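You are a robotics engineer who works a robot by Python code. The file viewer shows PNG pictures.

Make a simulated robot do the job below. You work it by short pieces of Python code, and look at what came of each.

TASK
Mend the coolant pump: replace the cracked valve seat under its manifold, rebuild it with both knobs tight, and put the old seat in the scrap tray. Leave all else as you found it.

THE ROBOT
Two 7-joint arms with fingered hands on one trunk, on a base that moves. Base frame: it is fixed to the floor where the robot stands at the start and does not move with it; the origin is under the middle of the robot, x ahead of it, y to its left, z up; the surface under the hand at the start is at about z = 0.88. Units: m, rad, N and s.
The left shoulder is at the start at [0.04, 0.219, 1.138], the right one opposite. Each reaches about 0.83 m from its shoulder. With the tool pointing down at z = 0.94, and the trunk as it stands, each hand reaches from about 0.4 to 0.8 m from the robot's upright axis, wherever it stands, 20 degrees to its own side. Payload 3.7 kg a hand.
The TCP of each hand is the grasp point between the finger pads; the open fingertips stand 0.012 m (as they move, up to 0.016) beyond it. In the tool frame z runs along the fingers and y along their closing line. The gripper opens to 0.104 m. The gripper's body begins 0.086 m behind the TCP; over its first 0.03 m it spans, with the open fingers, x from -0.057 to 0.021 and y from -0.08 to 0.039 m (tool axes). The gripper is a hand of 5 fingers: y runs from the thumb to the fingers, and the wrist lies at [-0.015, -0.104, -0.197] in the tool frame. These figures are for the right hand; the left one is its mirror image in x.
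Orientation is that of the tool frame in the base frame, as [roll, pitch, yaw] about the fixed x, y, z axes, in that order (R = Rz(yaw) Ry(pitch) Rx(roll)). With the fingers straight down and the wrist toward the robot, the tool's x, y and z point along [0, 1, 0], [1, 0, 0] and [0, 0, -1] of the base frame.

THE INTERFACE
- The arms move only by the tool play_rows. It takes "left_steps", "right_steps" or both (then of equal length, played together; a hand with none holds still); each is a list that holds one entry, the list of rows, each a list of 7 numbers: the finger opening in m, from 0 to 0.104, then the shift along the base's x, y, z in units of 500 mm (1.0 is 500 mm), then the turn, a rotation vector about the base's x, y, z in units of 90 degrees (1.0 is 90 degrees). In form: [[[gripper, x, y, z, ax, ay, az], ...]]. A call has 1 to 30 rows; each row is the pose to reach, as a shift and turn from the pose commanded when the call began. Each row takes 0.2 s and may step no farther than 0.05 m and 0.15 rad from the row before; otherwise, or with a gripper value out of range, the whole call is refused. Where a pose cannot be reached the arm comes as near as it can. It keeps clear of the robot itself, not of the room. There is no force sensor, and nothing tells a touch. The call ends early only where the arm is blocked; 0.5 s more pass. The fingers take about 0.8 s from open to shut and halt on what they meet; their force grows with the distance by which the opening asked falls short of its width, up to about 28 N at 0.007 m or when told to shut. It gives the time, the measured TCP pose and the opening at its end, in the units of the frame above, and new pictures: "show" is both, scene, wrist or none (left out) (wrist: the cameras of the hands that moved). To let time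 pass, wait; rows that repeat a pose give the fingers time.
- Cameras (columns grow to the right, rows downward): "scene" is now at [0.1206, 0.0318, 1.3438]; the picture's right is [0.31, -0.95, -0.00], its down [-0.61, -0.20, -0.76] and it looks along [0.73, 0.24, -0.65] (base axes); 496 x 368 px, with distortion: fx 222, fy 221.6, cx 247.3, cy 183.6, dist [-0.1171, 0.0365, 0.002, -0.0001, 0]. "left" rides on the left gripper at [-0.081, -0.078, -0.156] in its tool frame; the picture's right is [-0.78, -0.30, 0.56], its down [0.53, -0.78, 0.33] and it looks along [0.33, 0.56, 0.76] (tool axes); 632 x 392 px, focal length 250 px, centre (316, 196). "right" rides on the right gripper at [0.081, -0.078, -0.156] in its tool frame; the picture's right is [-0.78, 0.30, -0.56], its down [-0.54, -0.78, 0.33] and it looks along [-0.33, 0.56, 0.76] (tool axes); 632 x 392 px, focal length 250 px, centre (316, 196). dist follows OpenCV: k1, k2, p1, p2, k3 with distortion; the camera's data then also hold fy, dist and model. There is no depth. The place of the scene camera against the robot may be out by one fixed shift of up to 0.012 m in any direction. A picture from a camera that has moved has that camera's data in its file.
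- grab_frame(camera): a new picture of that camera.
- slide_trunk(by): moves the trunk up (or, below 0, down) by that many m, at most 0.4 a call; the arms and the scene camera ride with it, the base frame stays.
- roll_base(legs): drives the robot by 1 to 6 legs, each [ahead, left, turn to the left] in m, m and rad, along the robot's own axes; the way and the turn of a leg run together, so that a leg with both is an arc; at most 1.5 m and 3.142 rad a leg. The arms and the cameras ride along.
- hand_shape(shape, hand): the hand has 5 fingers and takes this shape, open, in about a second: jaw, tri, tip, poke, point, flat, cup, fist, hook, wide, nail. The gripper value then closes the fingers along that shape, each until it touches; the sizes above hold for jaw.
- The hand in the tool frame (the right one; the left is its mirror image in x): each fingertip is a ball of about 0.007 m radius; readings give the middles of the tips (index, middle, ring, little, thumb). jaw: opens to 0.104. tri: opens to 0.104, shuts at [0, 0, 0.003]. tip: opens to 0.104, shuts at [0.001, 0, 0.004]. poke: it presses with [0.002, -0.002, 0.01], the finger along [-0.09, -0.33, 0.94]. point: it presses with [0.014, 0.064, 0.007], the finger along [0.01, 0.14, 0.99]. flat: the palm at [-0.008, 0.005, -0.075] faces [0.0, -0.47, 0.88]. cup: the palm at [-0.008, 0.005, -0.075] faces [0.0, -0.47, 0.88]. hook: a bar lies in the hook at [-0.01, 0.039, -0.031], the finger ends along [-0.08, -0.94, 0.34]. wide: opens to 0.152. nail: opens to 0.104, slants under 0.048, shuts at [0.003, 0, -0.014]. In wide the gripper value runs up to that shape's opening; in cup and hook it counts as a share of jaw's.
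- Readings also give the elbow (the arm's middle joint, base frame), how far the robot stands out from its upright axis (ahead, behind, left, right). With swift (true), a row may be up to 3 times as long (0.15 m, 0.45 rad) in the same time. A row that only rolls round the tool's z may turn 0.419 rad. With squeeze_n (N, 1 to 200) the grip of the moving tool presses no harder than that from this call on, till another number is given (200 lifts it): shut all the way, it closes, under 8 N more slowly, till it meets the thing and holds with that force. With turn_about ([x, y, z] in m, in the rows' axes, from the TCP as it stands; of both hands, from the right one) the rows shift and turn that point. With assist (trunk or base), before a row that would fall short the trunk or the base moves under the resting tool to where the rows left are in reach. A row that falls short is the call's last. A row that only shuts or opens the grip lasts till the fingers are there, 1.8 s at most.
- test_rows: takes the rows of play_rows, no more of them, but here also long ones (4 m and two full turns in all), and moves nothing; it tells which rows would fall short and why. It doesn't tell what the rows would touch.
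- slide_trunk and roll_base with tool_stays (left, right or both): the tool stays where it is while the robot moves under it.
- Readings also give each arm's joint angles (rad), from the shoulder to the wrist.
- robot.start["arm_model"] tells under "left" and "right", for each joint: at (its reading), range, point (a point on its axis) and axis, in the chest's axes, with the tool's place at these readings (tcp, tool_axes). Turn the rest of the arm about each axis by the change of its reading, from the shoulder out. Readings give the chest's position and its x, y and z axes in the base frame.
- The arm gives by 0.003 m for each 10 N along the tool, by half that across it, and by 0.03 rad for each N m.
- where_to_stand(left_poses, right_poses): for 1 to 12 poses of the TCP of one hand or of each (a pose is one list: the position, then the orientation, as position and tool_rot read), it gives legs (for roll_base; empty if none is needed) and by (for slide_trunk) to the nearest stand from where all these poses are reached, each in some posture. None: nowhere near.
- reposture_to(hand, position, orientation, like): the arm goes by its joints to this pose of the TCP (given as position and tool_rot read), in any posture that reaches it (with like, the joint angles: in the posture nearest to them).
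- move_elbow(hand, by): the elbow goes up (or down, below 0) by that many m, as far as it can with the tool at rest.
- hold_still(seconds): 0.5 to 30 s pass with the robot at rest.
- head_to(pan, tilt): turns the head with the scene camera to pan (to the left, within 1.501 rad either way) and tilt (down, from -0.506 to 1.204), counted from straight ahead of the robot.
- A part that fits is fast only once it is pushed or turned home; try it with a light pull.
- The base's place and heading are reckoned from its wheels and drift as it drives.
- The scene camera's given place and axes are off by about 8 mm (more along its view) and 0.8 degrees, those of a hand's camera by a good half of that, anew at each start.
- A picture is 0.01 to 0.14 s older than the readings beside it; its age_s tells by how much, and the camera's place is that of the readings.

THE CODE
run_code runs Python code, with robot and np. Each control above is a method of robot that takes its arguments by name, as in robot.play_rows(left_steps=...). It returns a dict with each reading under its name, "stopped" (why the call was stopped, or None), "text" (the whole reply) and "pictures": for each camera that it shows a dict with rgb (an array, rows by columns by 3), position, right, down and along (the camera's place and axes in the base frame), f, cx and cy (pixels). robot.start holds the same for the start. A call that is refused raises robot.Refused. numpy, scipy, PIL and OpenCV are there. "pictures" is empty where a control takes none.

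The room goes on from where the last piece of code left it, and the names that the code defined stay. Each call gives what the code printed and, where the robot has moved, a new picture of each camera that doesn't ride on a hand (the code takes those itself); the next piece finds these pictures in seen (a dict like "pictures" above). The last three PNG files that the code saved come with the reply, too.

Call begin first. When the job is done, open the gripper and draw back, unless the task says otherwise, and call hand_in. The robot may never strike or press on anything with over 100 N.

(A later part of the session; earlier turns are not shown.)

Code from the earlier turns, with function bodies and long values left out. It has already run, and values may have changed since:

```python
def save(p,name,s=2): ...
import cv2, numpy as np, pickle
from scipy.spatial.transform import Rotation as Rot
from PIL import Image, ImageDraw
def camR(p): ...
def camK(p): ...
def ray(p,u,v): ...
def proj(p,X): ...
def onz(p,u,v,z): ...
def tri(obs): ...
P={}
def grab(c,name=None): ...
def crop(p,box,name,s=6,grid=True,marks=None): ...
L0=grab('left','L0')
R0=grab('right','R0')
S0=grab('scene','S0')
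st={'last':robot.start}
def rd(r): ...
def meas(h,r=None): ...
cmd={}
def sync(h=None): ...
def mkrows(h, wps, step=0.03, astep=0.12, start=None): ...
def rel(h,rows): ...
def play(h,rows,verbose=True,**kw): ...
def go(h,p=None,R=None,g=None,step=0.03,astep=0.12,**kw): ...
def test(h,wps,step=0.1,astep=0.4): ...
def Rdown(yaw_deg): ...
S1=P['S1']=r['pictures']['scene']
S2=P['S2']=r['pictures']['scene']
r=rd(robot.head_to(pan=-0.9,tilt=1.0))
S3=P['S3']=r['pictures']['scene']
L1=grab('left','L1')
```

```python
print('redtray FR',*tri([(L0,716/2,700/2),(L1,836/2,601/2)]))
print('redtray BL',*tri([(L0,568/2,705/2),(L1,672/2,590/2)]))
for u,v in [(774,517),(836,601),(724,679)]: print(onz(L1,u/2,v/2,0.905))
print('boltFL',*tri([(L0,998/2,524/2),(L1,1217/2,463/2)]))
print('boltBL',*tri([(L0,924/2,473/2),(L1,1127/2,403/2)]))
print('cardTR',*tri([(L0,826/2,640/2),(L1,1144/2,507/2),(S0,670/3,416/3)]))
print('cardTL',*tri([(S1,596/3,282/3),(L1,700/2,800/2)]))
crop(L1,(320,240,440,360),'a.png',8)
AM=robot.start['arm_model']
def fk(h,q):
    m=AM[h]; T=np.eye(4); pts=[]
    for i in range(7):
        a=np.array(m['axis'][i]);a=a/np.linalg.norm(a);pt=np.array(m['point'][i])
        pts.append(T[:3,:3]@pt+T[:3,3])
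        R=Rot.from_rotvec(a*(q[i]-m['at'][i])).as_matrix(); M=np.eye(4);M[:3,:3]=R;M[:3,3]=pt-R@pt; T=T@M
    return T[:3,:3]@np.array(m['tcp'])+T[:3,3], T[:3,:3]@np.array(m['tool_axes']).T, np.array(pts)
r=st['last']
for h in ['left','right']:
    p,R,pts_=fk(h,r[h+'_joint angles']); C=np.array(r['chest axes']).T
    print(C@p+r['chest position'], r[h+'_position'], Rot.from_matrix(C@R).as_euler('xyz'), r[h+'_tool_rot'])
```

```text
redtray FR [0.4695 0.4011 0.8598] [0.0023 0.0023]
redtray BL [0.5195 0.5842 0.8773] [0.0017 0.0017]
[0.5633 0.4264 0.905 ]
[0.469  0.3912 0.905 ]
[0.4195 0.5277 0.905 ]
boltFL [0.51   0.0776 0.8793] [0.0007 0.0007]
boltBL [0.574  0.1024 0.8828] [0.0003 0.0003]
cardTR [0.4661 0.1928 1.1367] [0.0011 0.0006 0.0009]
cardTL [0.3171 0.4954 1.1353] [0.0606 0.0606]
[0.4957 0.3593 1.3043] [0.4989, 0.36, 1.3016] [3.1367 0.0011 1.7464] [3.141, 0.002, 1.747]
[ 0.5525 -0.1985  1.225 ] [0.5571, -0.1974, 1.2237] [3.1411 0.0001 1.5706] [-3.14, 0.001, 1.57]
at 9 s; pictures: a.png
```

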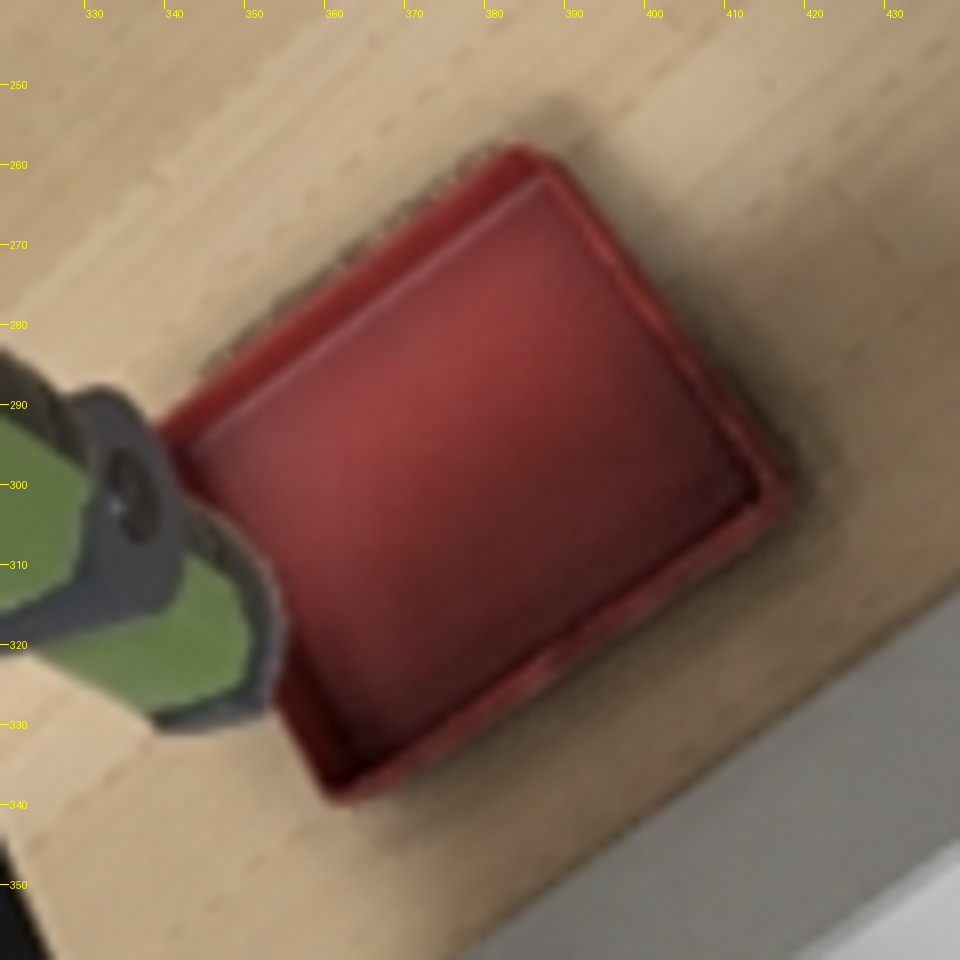

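```python
from scipy.optimize import least_squares
import time
def rodr(a,t):
    K=np.array([[0,-a[2],a[1]],[a[2],0,-a[0]],[-a[1],a[0],0]]); return np.eye(3)+np.sin(t)*K+(1-np.cos(t))*K@K
AX={h:[np.array(a)/np.linalg.norm(a) for a in AM[h]['axis']] for h in AM}
PT={h:np.array(AM[h]['point']) for h in AM}
def fkj(h,q):
    m=AM[h]; R=np.eye(3);t=np.zeros(3); pts=[];axs=[]
    for i in range(7):
        pts.append(R@PT[h][i]+t); axs.append(R@AX[h][i])
        Ri=rodr(AX[h][i],q[i]-m['at'][i]); t=t+R@(PT[h][i]-Ri@PT[h][i]); R=R@Ri
    p=R@np.array(m['tcp'])+t; pts=np.array(pts);axs=np.array(axs)
    J=np.vstack([np.cross(axs,p-pts).T,axs.T])
    return p,R@np.array(m['tool_axes']).T,pts,J
def ik(h,p,R,q0,it=60):
    lo,hi=np.array(AM[h]['range']).T; lo=lo+0.03;hi=hi-0.03; q=np.array(q0,float)
    for _ in range(it):
        pp,RR,pts,J=fkj(h,q); M=R@RR.T
        e=np.r_[p-pp,0.3*cv2.Rodrigues(M)[0].ravel()]
        if np.linalg.norm(e)<5e-4: return q,pts
        J=J.copy();J[3:]*=0.3
        for k in range(2):
            dq=J.T@np.linalg.solve(J@J.T+1e-4*np.eye(6),e)
            bl=((q<=lo)&(dq<0))|((q>=hi)&(dq>0))
            if not bl.any(): break
            J[:,bl]=0
        dq*=min(1,0.4/max(1e-9,np.abs(dq).max())); q=np.clip(q+dq,lo,hi)
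    return None,None
def tochest(p,R,base,zc):
    Rz=Rot.from_euler('z',base[2],degrees=True).as_matrix()
    return Rz.T@(np.array(p)-[base[0],base[1],zc]),Rz.T@R.as_matrix()
def yawrange(h,p,base,zc,y0):
    q0=AM[h]['at']; res=[]
    qs,_=ik(h,*tochest(p,Rdown(y0),base,zc),q0)
    if qs is None: return None
    for s in(-1,1):
        q=qs;y=y0
        while abs(y-y0)<200:
            q2,_=ik(h,*tochest(p,Rdown(y+s*10),base,zc),q,25)
            if q2 is None: break
            q=q2;y+=s*10
        res.append(y)
    return res
t=time.time()
for base in [(0,0,0),(0,0,21),(0,0,35)]:
  for zc in [1.137,1.23]:
    print(base,zc,[yawrange('right',p,base,zc,30) for p in [(0.565,0.017,1.12),(0.591,-0.052,1.12),(0.54,0.08,1.06),(0.615,-0.115,1.06),(0.8,-0.046,0.895)]])
print(time.time()-t)
```

```text
(0, 0, 0) 1.137 [[-60, 40], [-70, 30], [-50, 50], [-80, 30], None]
(0, 0, 0) 1.23 [[-70, 40], [-90, 40], [-60, 50], [-90, 30], None]
(0, 0, 21) 1.137 [[-90, 50], [-90, 40], [-90, 60], [-110, 40], None]
(0, 0, 21) 1.23 [[-110, 50], [-120, 50], [-110, 60], [-130, 40], None]
(0, 0, 35) 1.137 [[-90, 60], [-90, 50], [-110, 60], [-100, 40], None]
(0, 0, 35) 1.23 [[-170, 60], [-130, 50], [-170, 70], [-170, 40], None]
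2.3497393131256104
at 9 s; pictures: none, as the robot has not moved
```

```python
qflip=np.array(AM['right']['at']);qflip[4]+=np.pi;qflip[5]*=-1;qflip[6]+=np.pi
print(qflip,fkj('right',qflip)[0],AM['right']['tcp'])
def yawset(h,p,base,zc,q0,tilt=None):
    ok=[]
    for y in range(-180,180,15):
        R=Rdown(y) if tilt is None else Rdown(y)*Rot.from_euler('x',tilt,degrees=True)
        q,_=ik(h,*tochest(p,R,base,zc),q0)
        if q is not None: ok.append(y)
    return ok
def yawrange(h,p,base,zc,y0,q0):
    res=[]
    qs,_=ik(h,*tochest(p,Rdown(y0),base,zc),q0)
    if qs is None: return None
    for s in(-1,1):
        q=qs;y=y0
        while abs(y-y0)<200:
            q2,_=ik(h,*tochest(p,Rdown(y+s*10),base,zc),q,25)
            if q2 is None: break
            q=q2;y+=s*10
        res.append(y)
    return res
for base in [(0,0,0),(0,0,21),(0,0,35),(0.03,-0.08,35),(0.03,-0.08,50)]:
  for zc in [1.137,1.23]:
    print(base,zc,[yawrange('right',p,base,zc,20,qflip) for p in [(0.565,0.017,1.12),(0.591,-0.052,1.12),(0.54,0.08,1.06),(0.615,-0.115,1.06),(0.8,-0.046,0.895)]])
```

```text
[ 1.9384  0.6046 -1.1682  1.3753  1.2952 -1.7551  0.6985] [ 0.5492 -0.1981  0.0894] [0.5491, -0.1981, 0.0893]
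(0, 0, 0) 1.137 [[-60, 100], [-70, 90], [-50, 110], [-80, 90], None]
(0, 0, 0) 1.23 [[-70, 110], [-90, 100], [-60, 120], [-90, 100], None]
(0, 0, 21) 1.137 [[-90, 140], [-90, 130], [-90, 160], [-110, 130], [-20, 30]]
(0, 0, 21) 1.23 [[-110, 160], [-120, 150], [-110, 180], [-130, 150], None]
(0, 0, 35) 1.137 [[-90, 160], [-90, 150], [-110, 190], [-100, 150], [-50, 60]]
(0, 0, 35) 1.23 [[-110, 220], [-120, 190], [-100, 220], [-120, 200], [-50, 50]]
(0.03, -0.08, 35) 1.137 [[-90, 170], [-90, 160], [-90, 190], [-110, 170], [-50, 70]]
(0.03, -0.08, 35) 1.23 [[-110, 220], [-110, 220], [-100, 220], [-110, 220], [-40, 60]]
(0.03, -0.08, 50) 1.137 [[-70, 180], [-50, 170], [-90, 220], [-30, 170], [-80, 90]]
(0.03, -0.08, 50) 1.23 [[-90, 220], [-90, 220], [-80, 220], [-90, 220], [-70, 90]]
at 9 s; pictures: none, as the robot has not moved
```

```python
n=np.array([np.cos(np.radians(21)),np.sin(np.radians(21)),0])
for nm,(u,v),zs in [('footR',(672,372),[0]),('footL',(325,508),[0]),('basefront',(500,470),[0.1,0.2,0.3,0.4]),('base l',(416,512),[0.2,0.3]),('base r',(585,512),[0.2,0.3]),('shelfR',(720,302),[0.15,0.2,0.25,0.3,0.35]),('shelfL',(260,470),[0.15,0.2,0.25,0.3,0.35]),('edge',(440,335),[0.87]),('edge',(940,158),[0.87])]:
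    for z in zs:
        X=onz(S2,u/2,v/2,z); print(nm,X,round(X@n,3))
```

```text
footR [ 0.5729 -0.5663  0.    ] 0.332
footL [0.1574 0.4861 0.    ] 0.321
basefront [ 0.2557 -0.0148  0.1   ] 0.233
basefront [ 0.2417 -0.0135  0.2   ] 0.221
basefront [ 0.2276 -0.0123  0.3   ] 0.208
basefront [ 0.2135 -0.0111  0.4   ] 0.195
base l [0.1409 0.1879 0.2   ] 0.199
base l [0.136  0.1708 0.3   ] 0.188
base r [ 0.1399 -0.2167  0.2   ] 0.053
base r [ 0.1351 -0.197   0.3   ] 0.056
shelfR [ 0.7453 -0.6891  0.15  ] 0.449
shelfR [ 0.7167 -0.6592  0.2   ] 0.433
shelfR [ 0.6882 -0.6293  0.25  ] 0.417
shelfR [ 0.6596 -0.5994  0.3   ] 0.401
shelfR [ 0.631  -0.5695  0.35  ] 0.385
shelfL [0.2419 0.619  0.15  ] 0.448
shelfL [0.2352 0.5921 0.2   ] 0.432
shelfL [0.2285 0.5652 0.25  ] 0.416
shelfL [0.2217 0.5383 0.3   ] 0.4
shelfL [0.215  0.5114 0.35  ] 0.384
edge [0.2908 0.0582 0.87  ] 0.292
edge [ 0.5794 -0.6446  0.87  ] 0.31
at 9 s; pictures: none, as the robot has not moved
```

```python
go('right',[0.48,-0.36,1.25],Rdown(0))
q=np.array(st['last']['right_joint angles']); q[4]+=np.pi;q[5]*=-1;q[6]+=np.pi; print(q)
r=rd(robot.reposture_to(hand='right',position=[0.48,-0.36,1.25],orientation=list(Rdown(0).as_euler('xyz')),like=[float(x) for x in q]))
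print(r['text'])
cmd['right']=(np.array([0.48,-0.36,1.25]),Rdown(0))
```

```text
right pos [ 0.4764 -0.3612  1.2507] err mm [-3.6 -1.2  0.7] rot err [-0.001   0.0016 -0.0008] gap 0.1035 t 11.9
[ 2.032   0.995  -1.129   1.466   1.4386 -1.843   0.4296]
clock: 19.0
left_position: [0.4982, 0.3597, 1.302]
left_tool_rot: [3.141, 0.0, 1.747]
left_finger_gap: 0.1034
left_shape: jaw
left_fingertips: [[-0.0064, 0.0589, 0.0027], [0.0108, 0.0591, 0.0032], [0.0277, 0.0592, 0.0008], [0.0436, 0.0574, -0.0191], [0.0001, -0.0599, 0.0019]]
left_joint angles: [2.648, 0.805, -2.063, 1.227, 1.808, -1.553, 0.483]
left_elbow: [0.1609, 0.4354, 1.3394]
right_position: [0.4795, -0.3606, 1.2513]
right_tool_rot: [-3.141, 0.001, 1.57]
right_finger_gap: 0.1036
right_shape: jaw
right_fingertips: [[0.0056, 0.0571, 0.0032], [-0.011, 0.0593, 0.0042], [-0.0285, 0.0595, -0.0002], [-0.0426, 0.0564, -0.0188], [-0.0001, -0.0595, 0.002]]
right_joint angles: [2.016, 0.988, -1.112, 1.461, 1.424, -1.845, 0.428]
right_elbow: [0.2056, -0.4733, 1.2269]
trunk travel left (down, up): [-0.375, 0.096]
robot x, y, heading: [-0.0014, -0.0007, 0.002]
stands out: [0.573, 0.359, 0.508, 0.545]
chest position: [0.0025, 0.0008, 1.1379]
chest axes: [[1.0, 0.0, -0.0015], [0.0, 1.0, 0.0002], [0.0015, -0.0002, 1.0]]
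head pan, tilt: [-0.902, 0.998]
at 19 s; pictures: scene
```

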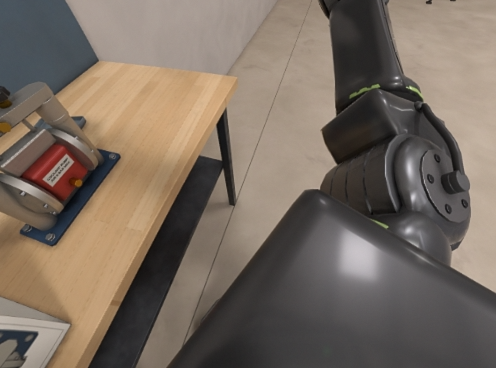

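```python
r=rd(robot.slide_trunk(by=0.07)); print(r['stopped'],r['chest position'])
r=rd(robot.head_to(pan=-0.45,tilt=0.75))
r=rd(robot.roll_base(legs=[[0.04,-0.02,0.0],[0,0,0.52]])); print(r['text']); sync()
S4=P['S4']=r['pictures']['scene']; save(S4,'a.png',3)
R1=grab('right','R1'); save(R1,'b.png',2)
```

```text
None [0.0029, -0.0001, 1.207]
clock: 24.3
left_position: [0.2833, 0.544, 1.3729]
left_tool_rot: [3.137, 0.001, 2.288]
left_finger_gap: 0.1037
left_shape: jaw
left_fingertips: [[-0.0064, 0.0589, 0.0027], [0.0108, 0.0591, 0.0032], [0.0277, 0.0592, 0.0008], [0.0436, 0.0574, -0.0191], [0.0001, -0.0599, 0.0019]]
left_joint angles: [2.648, 0.806, -2.059, 1.229, 1.806, -1.555, 0.485]
left_elbow: [-0.0489, 0.4349, 1.4087]
right_position: [0.6372, -0.0822, 1.3199]
right_tool_rot: [3.138, -0.001, 2.113]
right_finger_gap: 0.1036
right_shape: jaw
right_fingertips: [[0.0056, 0.0571, 0.0032], [-0.011, 0.0593, 0.0042], [-0.0285, 0.0595, -0.0002], [-0.0426, 0.0564, -0.0188], [-0.0001, -0.0595, 0.002]]
right_joint angles: [2.002, 0.984, -1.089, 1.463, 1.414, -1.854, 0.428]
right_elbow: [0.4631, -0.3187, 1.2974]
trunk travel left (down, up): [-0.445, 0.026]
robot x, y, heading: [0.0396, -0.0191, 0.539]
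stands out: [0.572, 0.311, 0.508, 0.545]
chest position: [0.0435, -0.018, 1.2076]
chest axes: [[0.8575, 0.5145, -0.0017], [-0.5145, 0.8575, 0.0005], [0.0017, 0.0005, 1.0]]
head pan, tilt: [-0.45, 0.75]
at 24 s; pictures: scene, a.png, b.png
```

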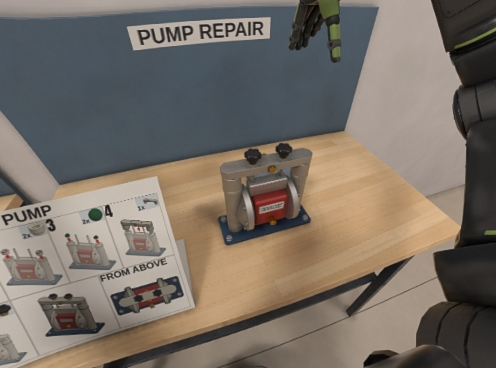

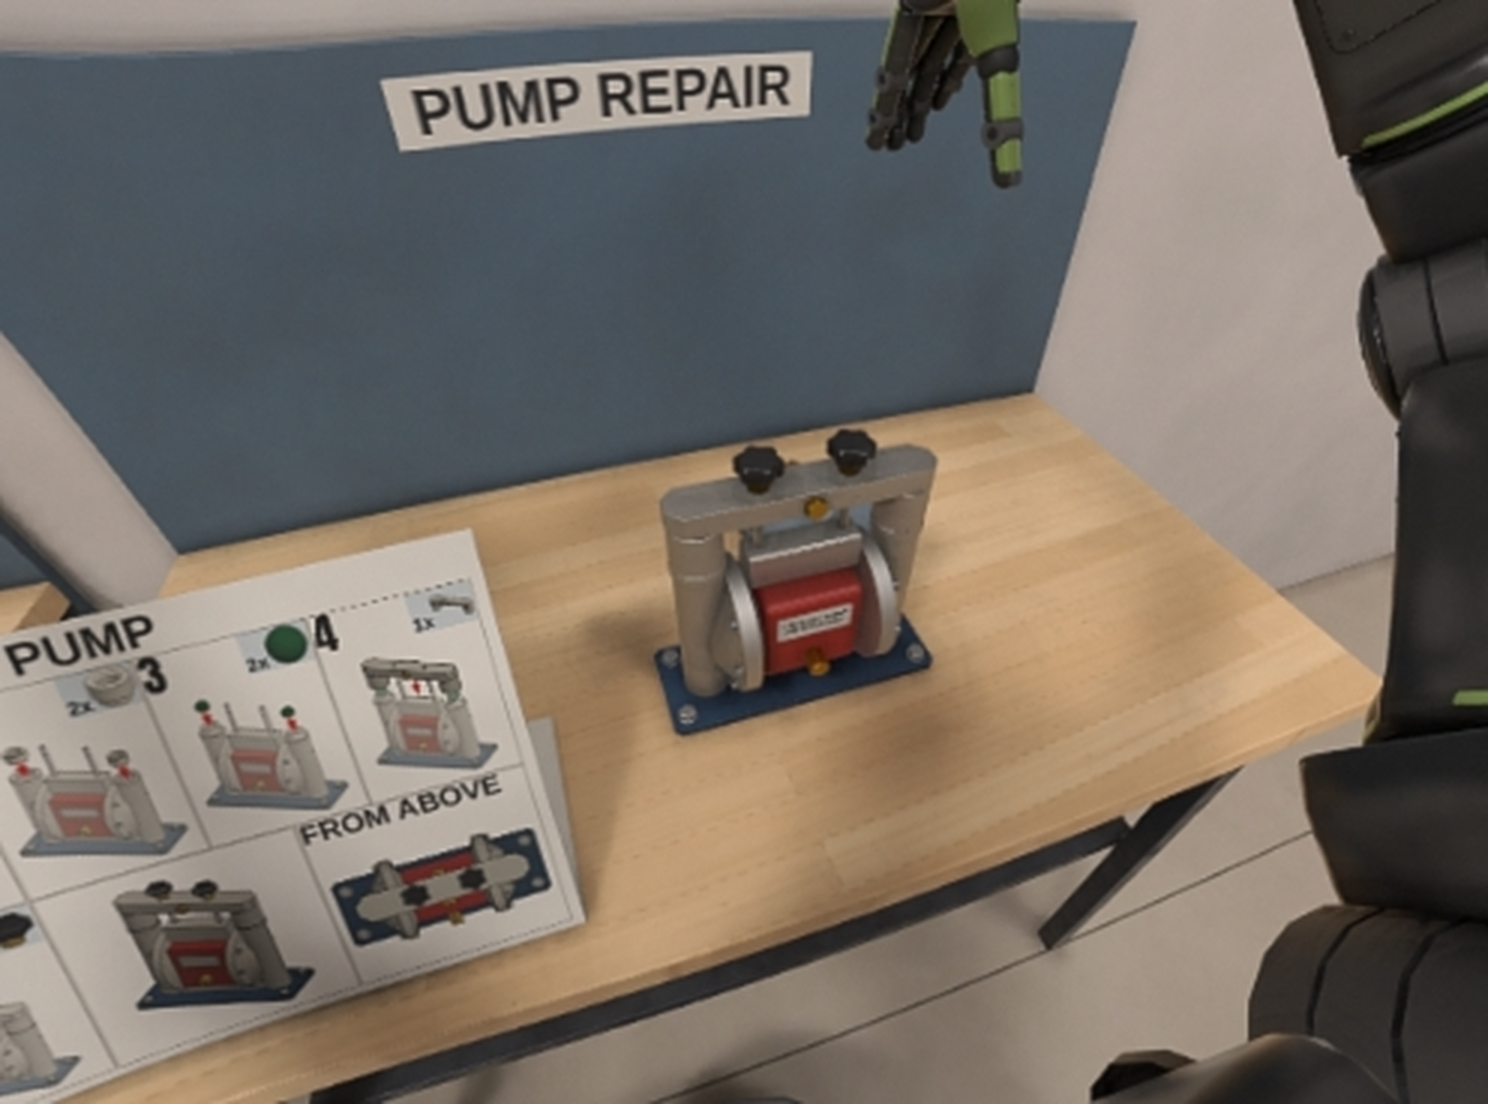

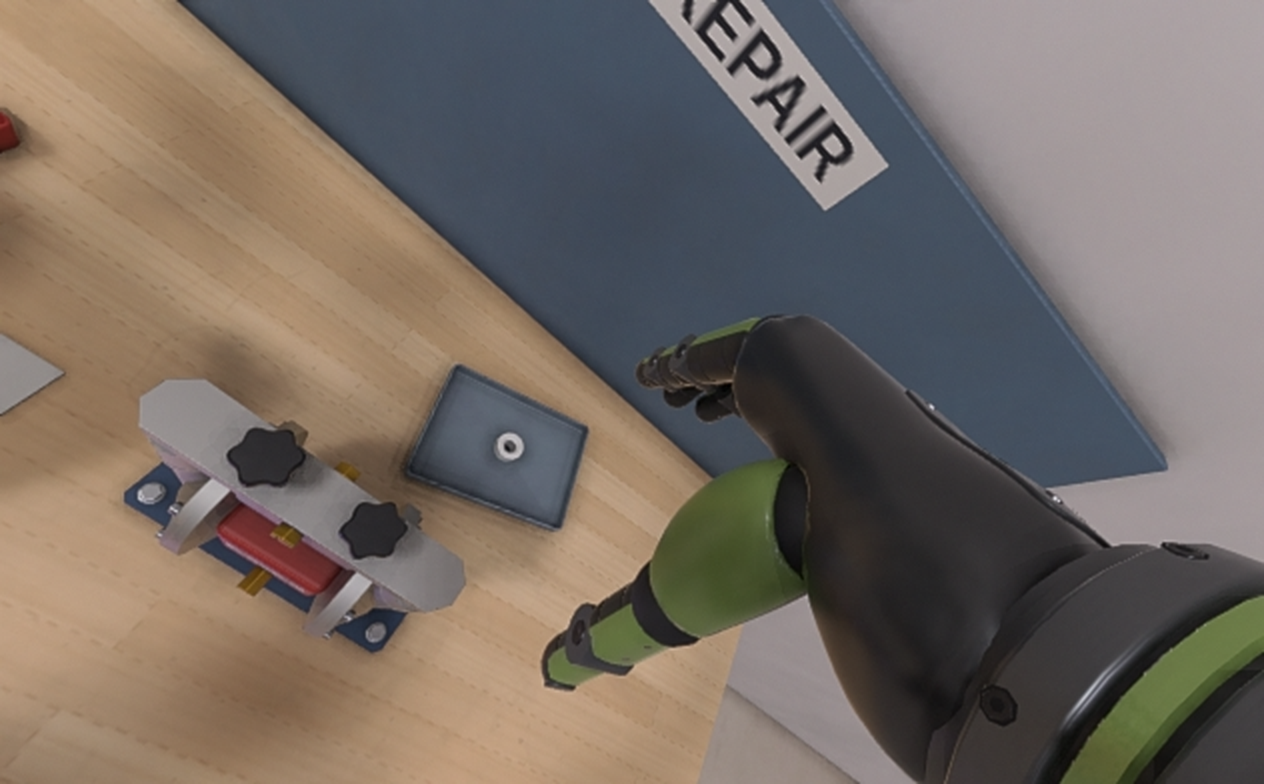

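```python
def tgo(h,p,R,**kw):
    t=test(h,[(p,R,None)])
    if not t.startswith('every row is in reach'): print('UNREACH',t[:400]); return False
    go(h,p,R,**kw); return True
def grab(c,name=None):
    r=robot.grab_frame(camera=c); p=r['pictures'][c]; p['rd']={k:v for k,v in st['last'].items() if k not in('pictures','text')}; p['cam']=c
    if name: P[name]=p
    return p
def Rt(yaw,tx=0,ty=0): return Rdown(yaw)*Rot.from_euler('xy',[tx,ty],degrees=True)
CR=[]
views=[([0.60,-0.06,1.21],Rt(20)),([0.58,-0.02,1.20],Rt(-20)),([0.56,-0.02,1.20],Rt(-60)),([0.58,-0.06,1.21],Rt(-20,0,25)),([0.60,-0.03,1.21],Rt(20,20,0)),
([0.58,-0.02,1.20],Rt(60)),([0.58,0.0,1.20],Rt(100)),([0.56,0.0,1.20],Rt(135)),([0.58,-0.02,1.21],Rt(90,20,0)),([0.58,-0.02,1.21],Rt(60,0,25)),([0.56,-0.02,1.21],Rt(40,0,-20)),([0.52,-0.03,1.21],Rt(20,-20,0))]
for p,R in views:
    if tgo('right',p,R,step=0.04,astep=0.14):
        CR.append(grab('right')); print('   ',st['last']['right_joint angles'],st['last']['right_elbow'])
def sheet(ps,name,cols=3,s=1):
    w,h=ps[0]['rgb'].shape[1],ps[0]['rgb'].shape[0]; rows=(len(ps)+cols-1)//cols
    im=Image.new('RGB',(w*cols,h*rows))
    for i,p in enumerate(ps): im.paste(Image.fromarray(p['rgb']),((i%cols)*w,(i//cols)*h))
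    im.save(name)
sheet(CR,'a.png')
```

```text
right pos [ 0.5986 -0.0583  1.2103] err mm [-1.4  1.7  0.3] rot err [-0.0012  0.0034 -0.0069] gap 0.1036 t 25.2
    [1.78, 1.127, -1.121, 1.923, 1.335, -1.77, 0.888] [0.459, -0.3514, 1.2467]
right pos [ 0.5801 -0.0189  1.1996] err mm [ 0.1  1.1 -0.4] rot err [-0.0006  0.0041 -0.0017] gap 0.1036 t 27.2
    [2.079, 0.855, -1.571, 1.874, 1.358, -2.014, 1.737] [0.4698, -0.2827, 1.3142]
right pos [ 0.5598 -0.0176  1.2009] err mm [-0.2  2.4  0.9] rot err [ 0.0027  0.0004 -0.0036] gap 0.1036 t 28.7
    [2.396, 0.586, -2.098, 1.677, 1.806, -2.011, 2.395] [0.436, -0.2255, 1.4031]
right pos [ 0.58   -0.059   1.2106] err mm [0.  1.  0.6] rot err [-0.0052 -0.0016 -0.0012] gap 0.1036 t 30.9
    [2.597, 1.201, -2.072, 2.169, 1.382, -1.541, 1.902] [0.402, -0.3949, 1.3156]
right pos [ 0.5994 -0.0296  1.2106] err mm [-0.6  0.4  0.6] rot err [0.0007 0.004  0.0001] gap 0.1036 t 32.9
    [2.379, 0.878, -2.012, 1.541, 1.85, -1.583, 0.771] [0.4427, -0.3043, 1.3603]
right pos [ 0.5793 -0.0197  1.2011] err mm [-0.7  0.3  1.1] rot err [ 0.0007 -0.0039 -0.006 ] gap 0.1036 t 34.5
    [2.323, 1.155, -1.866, 1.829, 1.84, -1.239, 0.188] [0.4278, -0.3734, 1.3042]
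right pos [0.58   0.0012 1.199 ] err mm [ 0.   1.2 -1. ] rot err [ 0.0001 -0.004   0.0001] gap 0.1036 t 36.1
    [2.145, 1.023, -1.766, 1.515, 2.257, -1.372, -0.675] [0.453, -0.3314, 1.3052]
right pos [0.5592 0.0025 1.2004] err mm [-0.8  2.5  0.4] rot err [ 0.0047 -0.001   0.0042] gap 0.1036 t 37.4
    [2.032, 0.883, -1.674, 1.316, 2.431, -1.7, -1.22] [0.4726, -0.2837, 1.3035]
right pos [ 0.5798 -0.0196  1.2092] err mm [-0.2  0.4 -0.8] rot err [-0.0045 -0.003  -0.0026] gap 0.1036 t 39.2
    [2.267, 0.864, -1.887, 1.459, 2.107, -1.576, -0.431] [0.4525, -0.295, 1.3457]
right pos [ 0.58   -0.0208  1.2098] err mm [ 0.  -0.8 -0.2] rot err [-0.0041  0.0066  0.0012] gap 0.1036 t 40.9
    [2.246, 1.169, -1.887, 1.574, 2.265, -1.251, 0.042] [0.4322, -0.3729, 1.2925]
right pos [ 0.5596 -0.0191  1.211 ] err mm [-0.4  0.9  1. ] rot err [-0.005   0.0014 -0.0035] gap 0.1036 t 42.8
    [2.513, 0.949, -2.011, 2.054, 1.496, -1.45, 0.749] [0.4189, -0.3364, 1.3655]
right pos [ 0.5201 -0.0281  1.2113] err mm [0.1 1.9 1.3] rot err [-0.0021  0.0029 -0.0039] gap 0.1036 t 44.3
    [2.597, 1.161, -1.99, 2.429, 1.243, -1.47, 1.417] [0.4025, -0.3882, 1.3279]
at 44 s; pictures: scene, a.png
```

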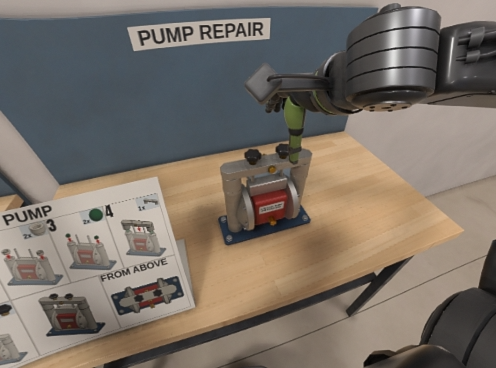

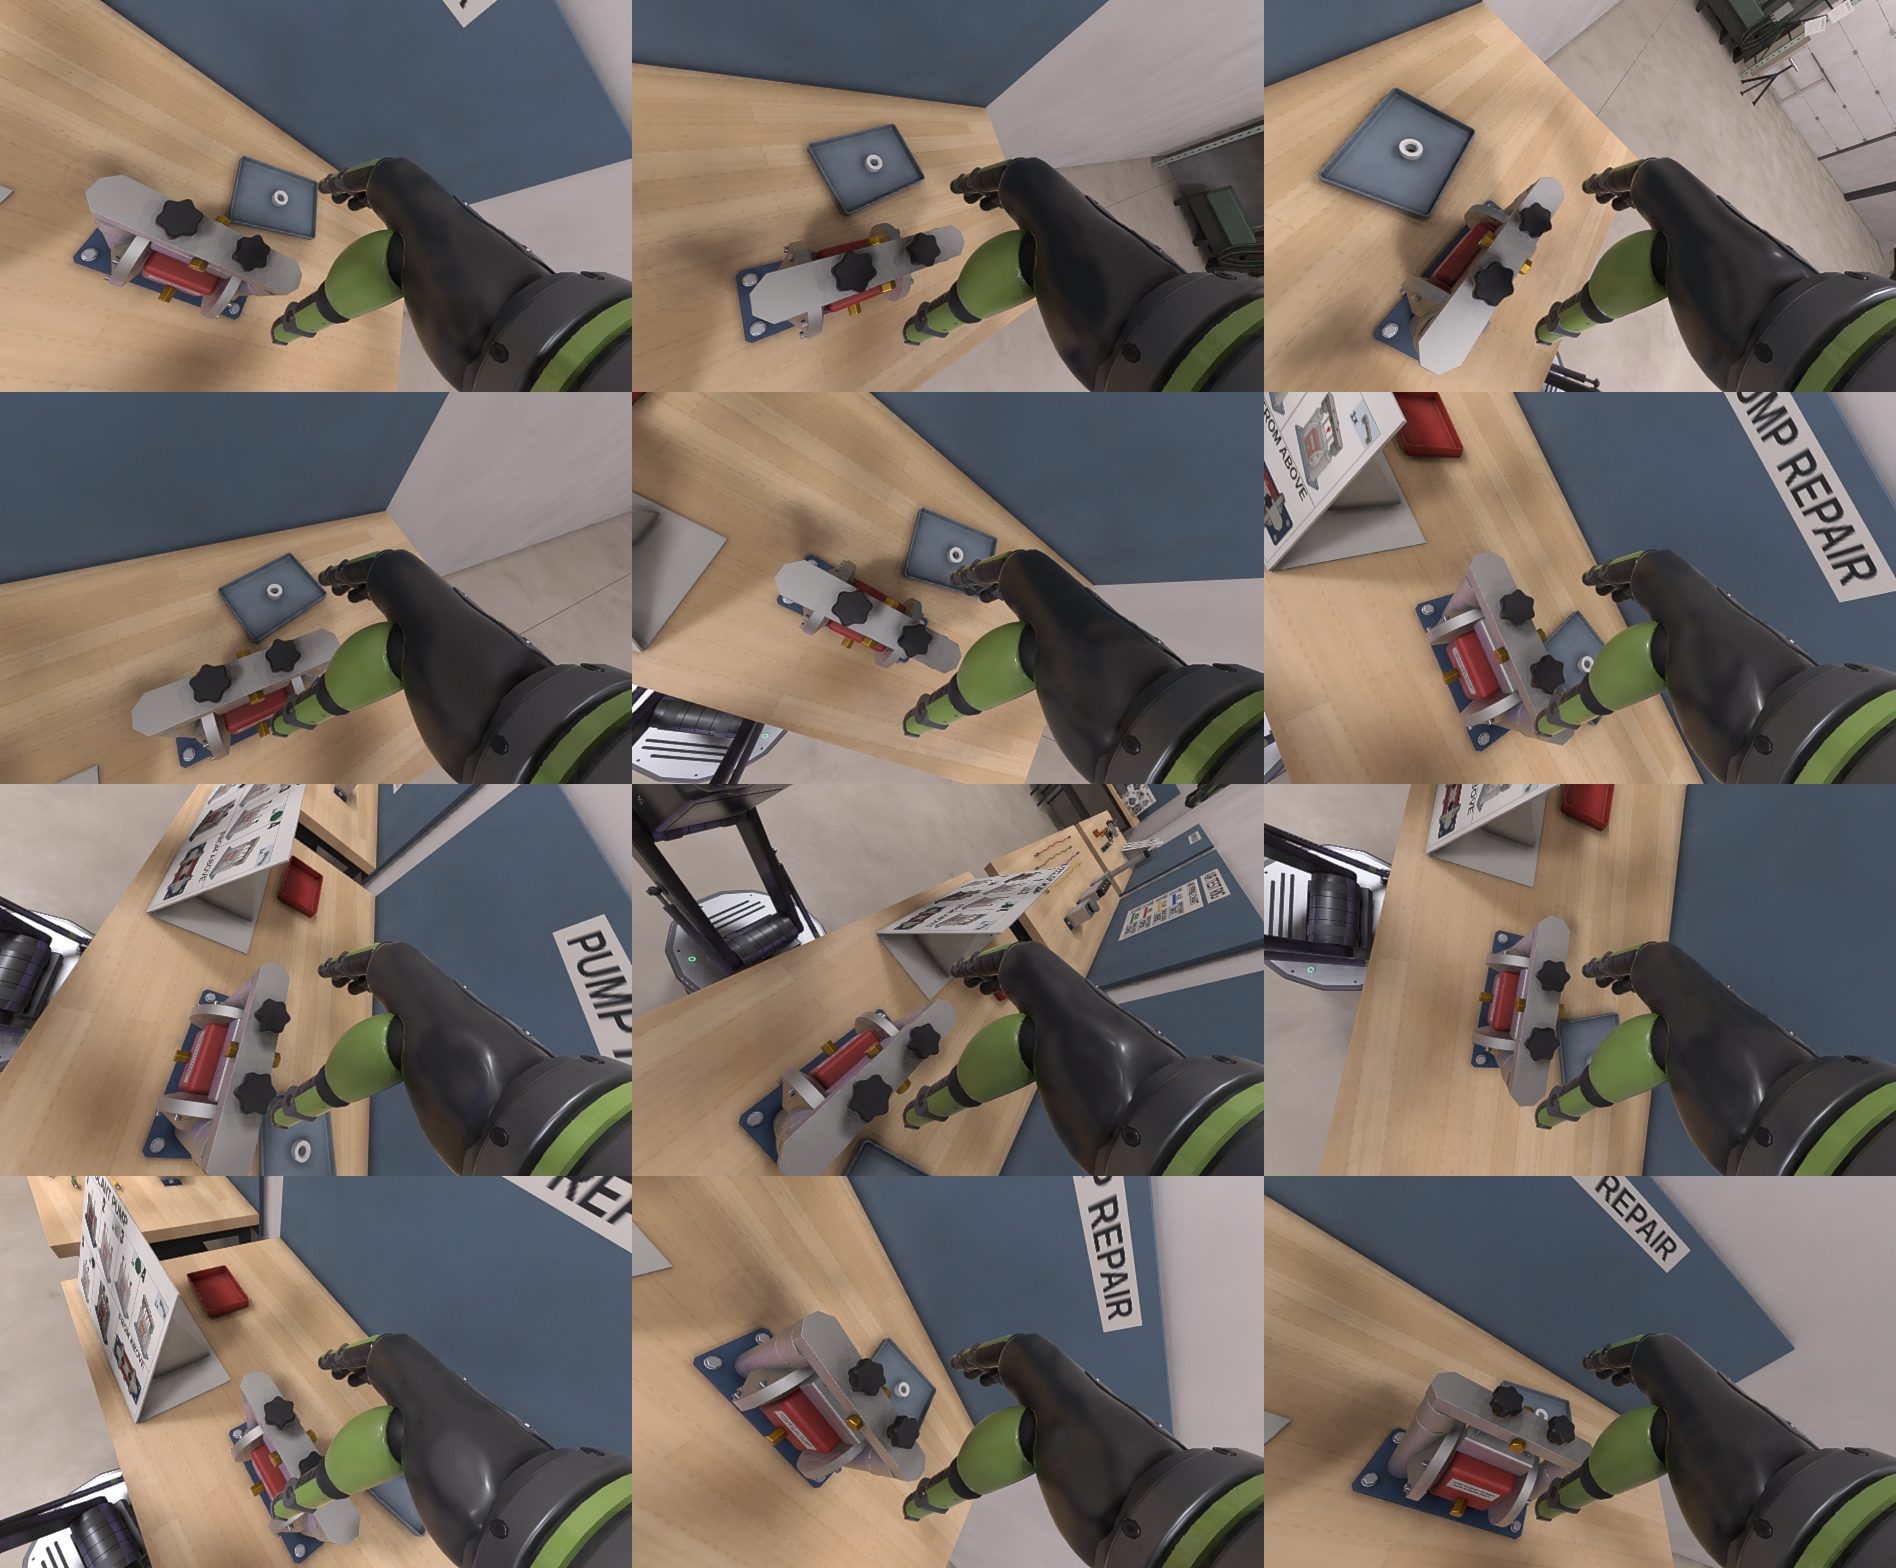

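```python
CAL={'right':np.zeros(6),'left':np.zeros(6),'scene':np.zeros(6)}
def corr(p,c=None):
    c=CAL[p['cam']] if c is None else c
    R=camR(p); R2=R@Rot.from_rotvec(c[3:]).as_matrix(); q=dict(p)
    q['position']=np.array(p['position'])+R@c[:3]; q['right'],q['down'],q['along']=R2.T; return q
# hand mask
stack=np.array([cv2.cvtColor(p['rgb'],cv2.COLOR_RGB2GRAY) for p in CR]).astype(float)
hm=np.zeros((392,632),np.uint8)
cv2.fillPoly(hm,[np.array([(312,175),(380,150),(415,152),(560,265),(632,280),(632,392),(440,392),(395,305),(275,352),(265,325),(330,260),(360,225),(335,215),(312,195)])],255)
HM={'right':hm,'left':hm[:,::-1].copy()}
def feats(p):
    g=cv2.cvtColor(p['rgb'],cv2.COLOR_RGB2GRAY); g=cv2.resize(g,None,fx=2,fy=2,interpolation=cv2.INTER_CUBIC)
    m=cv2.resize(255-HM[p['cam']],None,fx=2,fy=2,interpolation=cv2.INTER_NEAREST)
    s=cv2.SIFT_create(contrastThreshold=0.012,edgeThreshold=8,enable_precise_upscale=True); k,d=s.detectAndCompute(g,m)
    uv=(np.array([x.pt for x in k])+0.5)/2-0.5; sz=np.array([x.size for x in k])/2
    ok=sz<12; return uv[ok],d[ok]
def rays(p,uv):
    d=np.c_[(uv[:,0]-p['cx'])/p['f'],(uv[:,1]-p['cy'])/p['f'],np.ones(len(uv))]@camR(p).T; return d/np.linalg.norm(d,axis=1)[:,None]
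def pairs(ps,F,gate):
    out=[]
    for i in range(len(ps)):
        for j in range(i+1,len(ps)):
            a,b=corr(ps[i]),corr(ps[j]); m=cv2.BFMatcher().knnMatch(F[i][1],F[j][1],k=2)
            m=[x for x,y in m if x.distance<0.75*y.distance]
            if not m: continue
            ua=F[i][0][[x.queryIdx for x in m]];ub=F[j][0][[x.trainIdx for x in m]]
            da,db=rays(a,ua),rays(b,ub); t=b['position']-a['position']
            nn=np.cross(da,t);nn/=np.linalg.norm(nn,axis=1)[:,None]; e=np.abs((nn*db).sum(1))*250
            for k in np.where(e<gate)[0]: out.append((i,j,m[k].queryIdx,m[k].trainIdx))
    return out
t=time.time()
FR=[feats(p) for p in CR]; print([len(f[0]) for f in FR])
PR=pairs(CR,FR,8); print(len(PR),time.time()-t)
M=np.zeros((12,12),int)
for i,j,_,_ in PR: M[i,j]+=1
print(M)
```

```text
[1363, 1430, 2778, 1196, 1421, 2308, 2662, 3376, 1807, 2743, 1454, 1292]
2735 17.532630443572998
[[  0  33  15  95  55  46  22  17  40  32  55  45]
 [  0   0  50  32  64   7   7   3   6   7  40  10]
 [  0   0   0  17  43   5   7   7   8  11  18   7]
 [  0   0   0   0  55  27  13  15  38  30  33  31]
 [  0   0   0   0   0  29  24  20  41  24  46  13]
 [  0   0   0   0   0   0  96  10  90  81  81  65]
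 [  0   0   0   0   0   0   0  96 125 285  17   7]
 [  0   0   0   0   0   0   0   0  62 125  11   2]
 [  0   0   0   0   0   0   0   0   0 126  33  10]
 [  0   0   0   0   0   0   0   0   0   0  14  15]
 [  0   0   0   0   0   0   0   0   0   0   0 141]
 [  0   0   0   0   0   0   0   0   0   0   0   0]]
at 44 s; pictures: none, as the robot has not moved
```

```python
def calib(ps,F,PR,c0,sp=0.0004,sr=0.0012):
    I=np.array(PR); N=len(ps)
    def nrm(p,uv): 
        d=np.c_[(uv[:,0]-p['cx'])/p['f'],(uv[:,1]-p['cy'])/p['f'],np.ones(len(uv))]; return d/np.linalg.norm(d,axis=1)[:,None]
    A=nrm(ps[0],np.array([F[i][0][a] for i,j,a,b in PR]));B=nrm(ps[0],np.array([F[j][0][b] for i,j,a,b in PR]))
    R0s=np.array([camR(p) for p in ps]);T0=np.array([p['position'] for p in ps])
    def poses(x):
        c=x[:6];d=x[6:].reshape(N,6)
        R=R0s@Rot.from_rotvec(c[3:]).as_matrix()@Rot.from_rotvec(d[:,3:]*sr).as_matrix(); T=T0+R0s@c[:3]+d[:,:3]*sp
        return R,T
    def ep(x):
        R,T=poses(x); da=np.einsum('nij,nj->ni',R[I[:,0]],A);db=np.einsum('nij,nj->ni',R[I[:,1]],B);t=T[I[:,1]]-T[I[:,0]]
        na=np.cross(da,t);nb=np.cross(db,t); return (na*db).sum(1)/np.sqrt((na**2).sum(1)+(nb**2).sum(1))*250
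    x=np.r_[c0,np.zeros(6*N)]
    for sc in [2,0.7,0.35]:
        def f(x):
            e=ep(x)/sc; return np.r_[np.sign(e)*np.sqrt(np.log1p(e*e))*min(1,0.35/sc)*1.0,x[6:],x[:3]/0.006,x[3:6]/0.01]
        s=least_squares(f,x,x_scale=np.r_[[1e-3]*6,np.ones(6*N)],max_nfev=30); x=s.x
    e=ep(x); print('med',np.median(np.abs(e)),'inl',(np.abs(e)<0.7).mean())
    cov=np.linalg.inv(s.jac.T@s.jac); print('c',x[:6]*1000,'sd',np.sqrt(np.diag(cov))[:6]*1000)
    print(x[6:].reshape(N,6).round(1))
    R,T=poses(x); out=[]
    for p,R_,T_ in zip(ps,R,T):
        q=dict(p);q['position']=T_;q['right'],q['down'],q['along']=R_.T;out.append(q)
    return x[:6],out
CAL['right'],CRb=calib(CR,FR,PR,np.zeros(6))
```

```text
med 0.15572140624533426 inl 0.7872029250457039
c [  2.0915  -6.2222  -4.4959 -10.9038   4.4519  -2.5345] sd [0.3506 0.4322 1.4832 0.7835 0.7423 1.1494]
[[-0.3  1.1 -0.8  1.1  0.1  0.4]
 [-0.2  0.6  1.8 -0.7  0.2 -0.9]
 [ 0.1 -0.2 -0.6  0.   0.2  0.5]
 [-0.2 -2.2  2.6  0.  -0.6 -1.5]
 [-0.2 -0.8 -0.7 -0.   1.3 -0. ]
 [ 1.1  0.4 -1.9 -0.1 -0.7  0.6]
 [-2.1 -1.5 -1.9 -0.6 -0.2 -0.3]
 [ 1.2  1.5  1.1  0.2 -0.   0.5]
 [ 1.2  0.4  1.1  0.4  0.4 -0.3]
 [-1.4 -0.6  0.3 -0.1  0.1  0.5]
 [ 0.5  0.7  0.3 -0.2 -0.   0.2]
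 [ 0.4  0.6 -1.1 -0.3 -0.7  0.1]]
at 44 s; pictures: none, as the robot has not moved
```

```python
def projn(p,X):
    X=np.asarray(X,float); c=(X-p['position'])@camR(p); x=c[...,0]/c[...,2];y=c[...,1]/c[...,2]
    if p.get('dist') is not None:
        k1,k2,p1,p2,k3=p['dist'];r2=x*x+y*y;f=1+k1*r2+k2*r2*r2
        x,y=x*f+2*p1*x*y+p2*(r2+2*x*x),y*f+p1*(r2+2*y*y)+2*p2*x*y
    return np.stack([x*p['f']+p['cx'],y*p.get('fy',p['f'])+p['cy']],-1)
def ortho(p,c,half,res,ex=(0,-1,0),ey=(-1,0,0)):
    hx,hy=(half,half) if np.isscalar(half) else half
    a=np.arange(-hx,hx+1e-9,res);b=np.arange(-hy,hy+1e-9,res);A,B=np.meshgrid(a,b)
    X=np.array(c)+A[...,None]*np.array(ex)+B[...,None]*np.array(ey); uv=projn(p,X).astype(np.float32)
    return cv2.remap(p['rgb'],uv[...,0],uv[...,1],cv2.INTER_CUBIC)
def tile(ims,name,cols=4,cross=True,gain=1):
    h,w=ims[0].shape[:2]; rows=(len(ims)+cols-1)//cols; im=Image.new('RGB',(w*cols,h*rows))
    for i,a in enumerate(ims):
        if gain!=1: a=(255*(a/255.)**(1/gain)).astype(np.uint8)
        t=Image.fromarray(a); d=ImageDraw.Draw(t)
        if cross: d.line([w//2-5,h//2,w//2+5,h//2],fill=(255,0,255));d.line([w//2,h//2-5,w//2,h//2+5],fill=(255,0,255))
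        d.text((3,3),str(i),fill=(255,255,0)); im.paste(t,((i%cols)*w,(i//cols)*h))
    im.save(name)
def blob(p,X,rad,test):
    uv=projn(p,X); g=p['rgb'].astype(int); m=test(g).astype(np.uint8)
    m=cv2.morphologyEx(m,cv2.MORPH_CLOSE,np.ones((3,3),np.uint8))
    n_,lab,stt,cen=cv2.connectedComponentsWithStats(m)
    u,v=int(round(uv[0])),int(round(uv[1]))
    if not(0<=u<632 and 0<=v<392): return None
    k=lab[v,u]
    if k==0 or stt[k,2]>rad or stt[k,3]>rad: return None
    return cen[k]
KN={}
for nm,X in [('L',[0.565,0.017,1.12]),('R',[0.591,-0.052,1.12])]:
    obs=[]
    for p in CRb:
        c=blob(p,X,70,lambda g:(g.max(2)<72)&(g[...,0]-g[...,2]<15))
        if c is not None: obs.append((p,*c))
    KN[nm],e=tri(obs); print(nm,KN[nm],e*1000)
tile([ortho(p,KN['L']+[0,0,0.005],0.035,0.0002) for p in CRb],'a.png',gain=1.8)
tile([ortho(p,KN['R']+[0,0,0.005],0.035,0.0002) for p in CRb],'b.png',gain=1.8)
```

```text
L [0.5669 0.0252 1.1193] [0.8586 0.6062 0.5033 0.8138 1.5815 0.4935 0.6375 3.6844 0.3561 0.6944
 0.7096 0.7131]
R [ 0.5954 -0.0422  1.1203] [2.0631 4.16   1.7565 1.6756 1.9043 2.2672 1.7892 3.1743 2.344 ]
at 44 s; pictures: a.png, b.png
```

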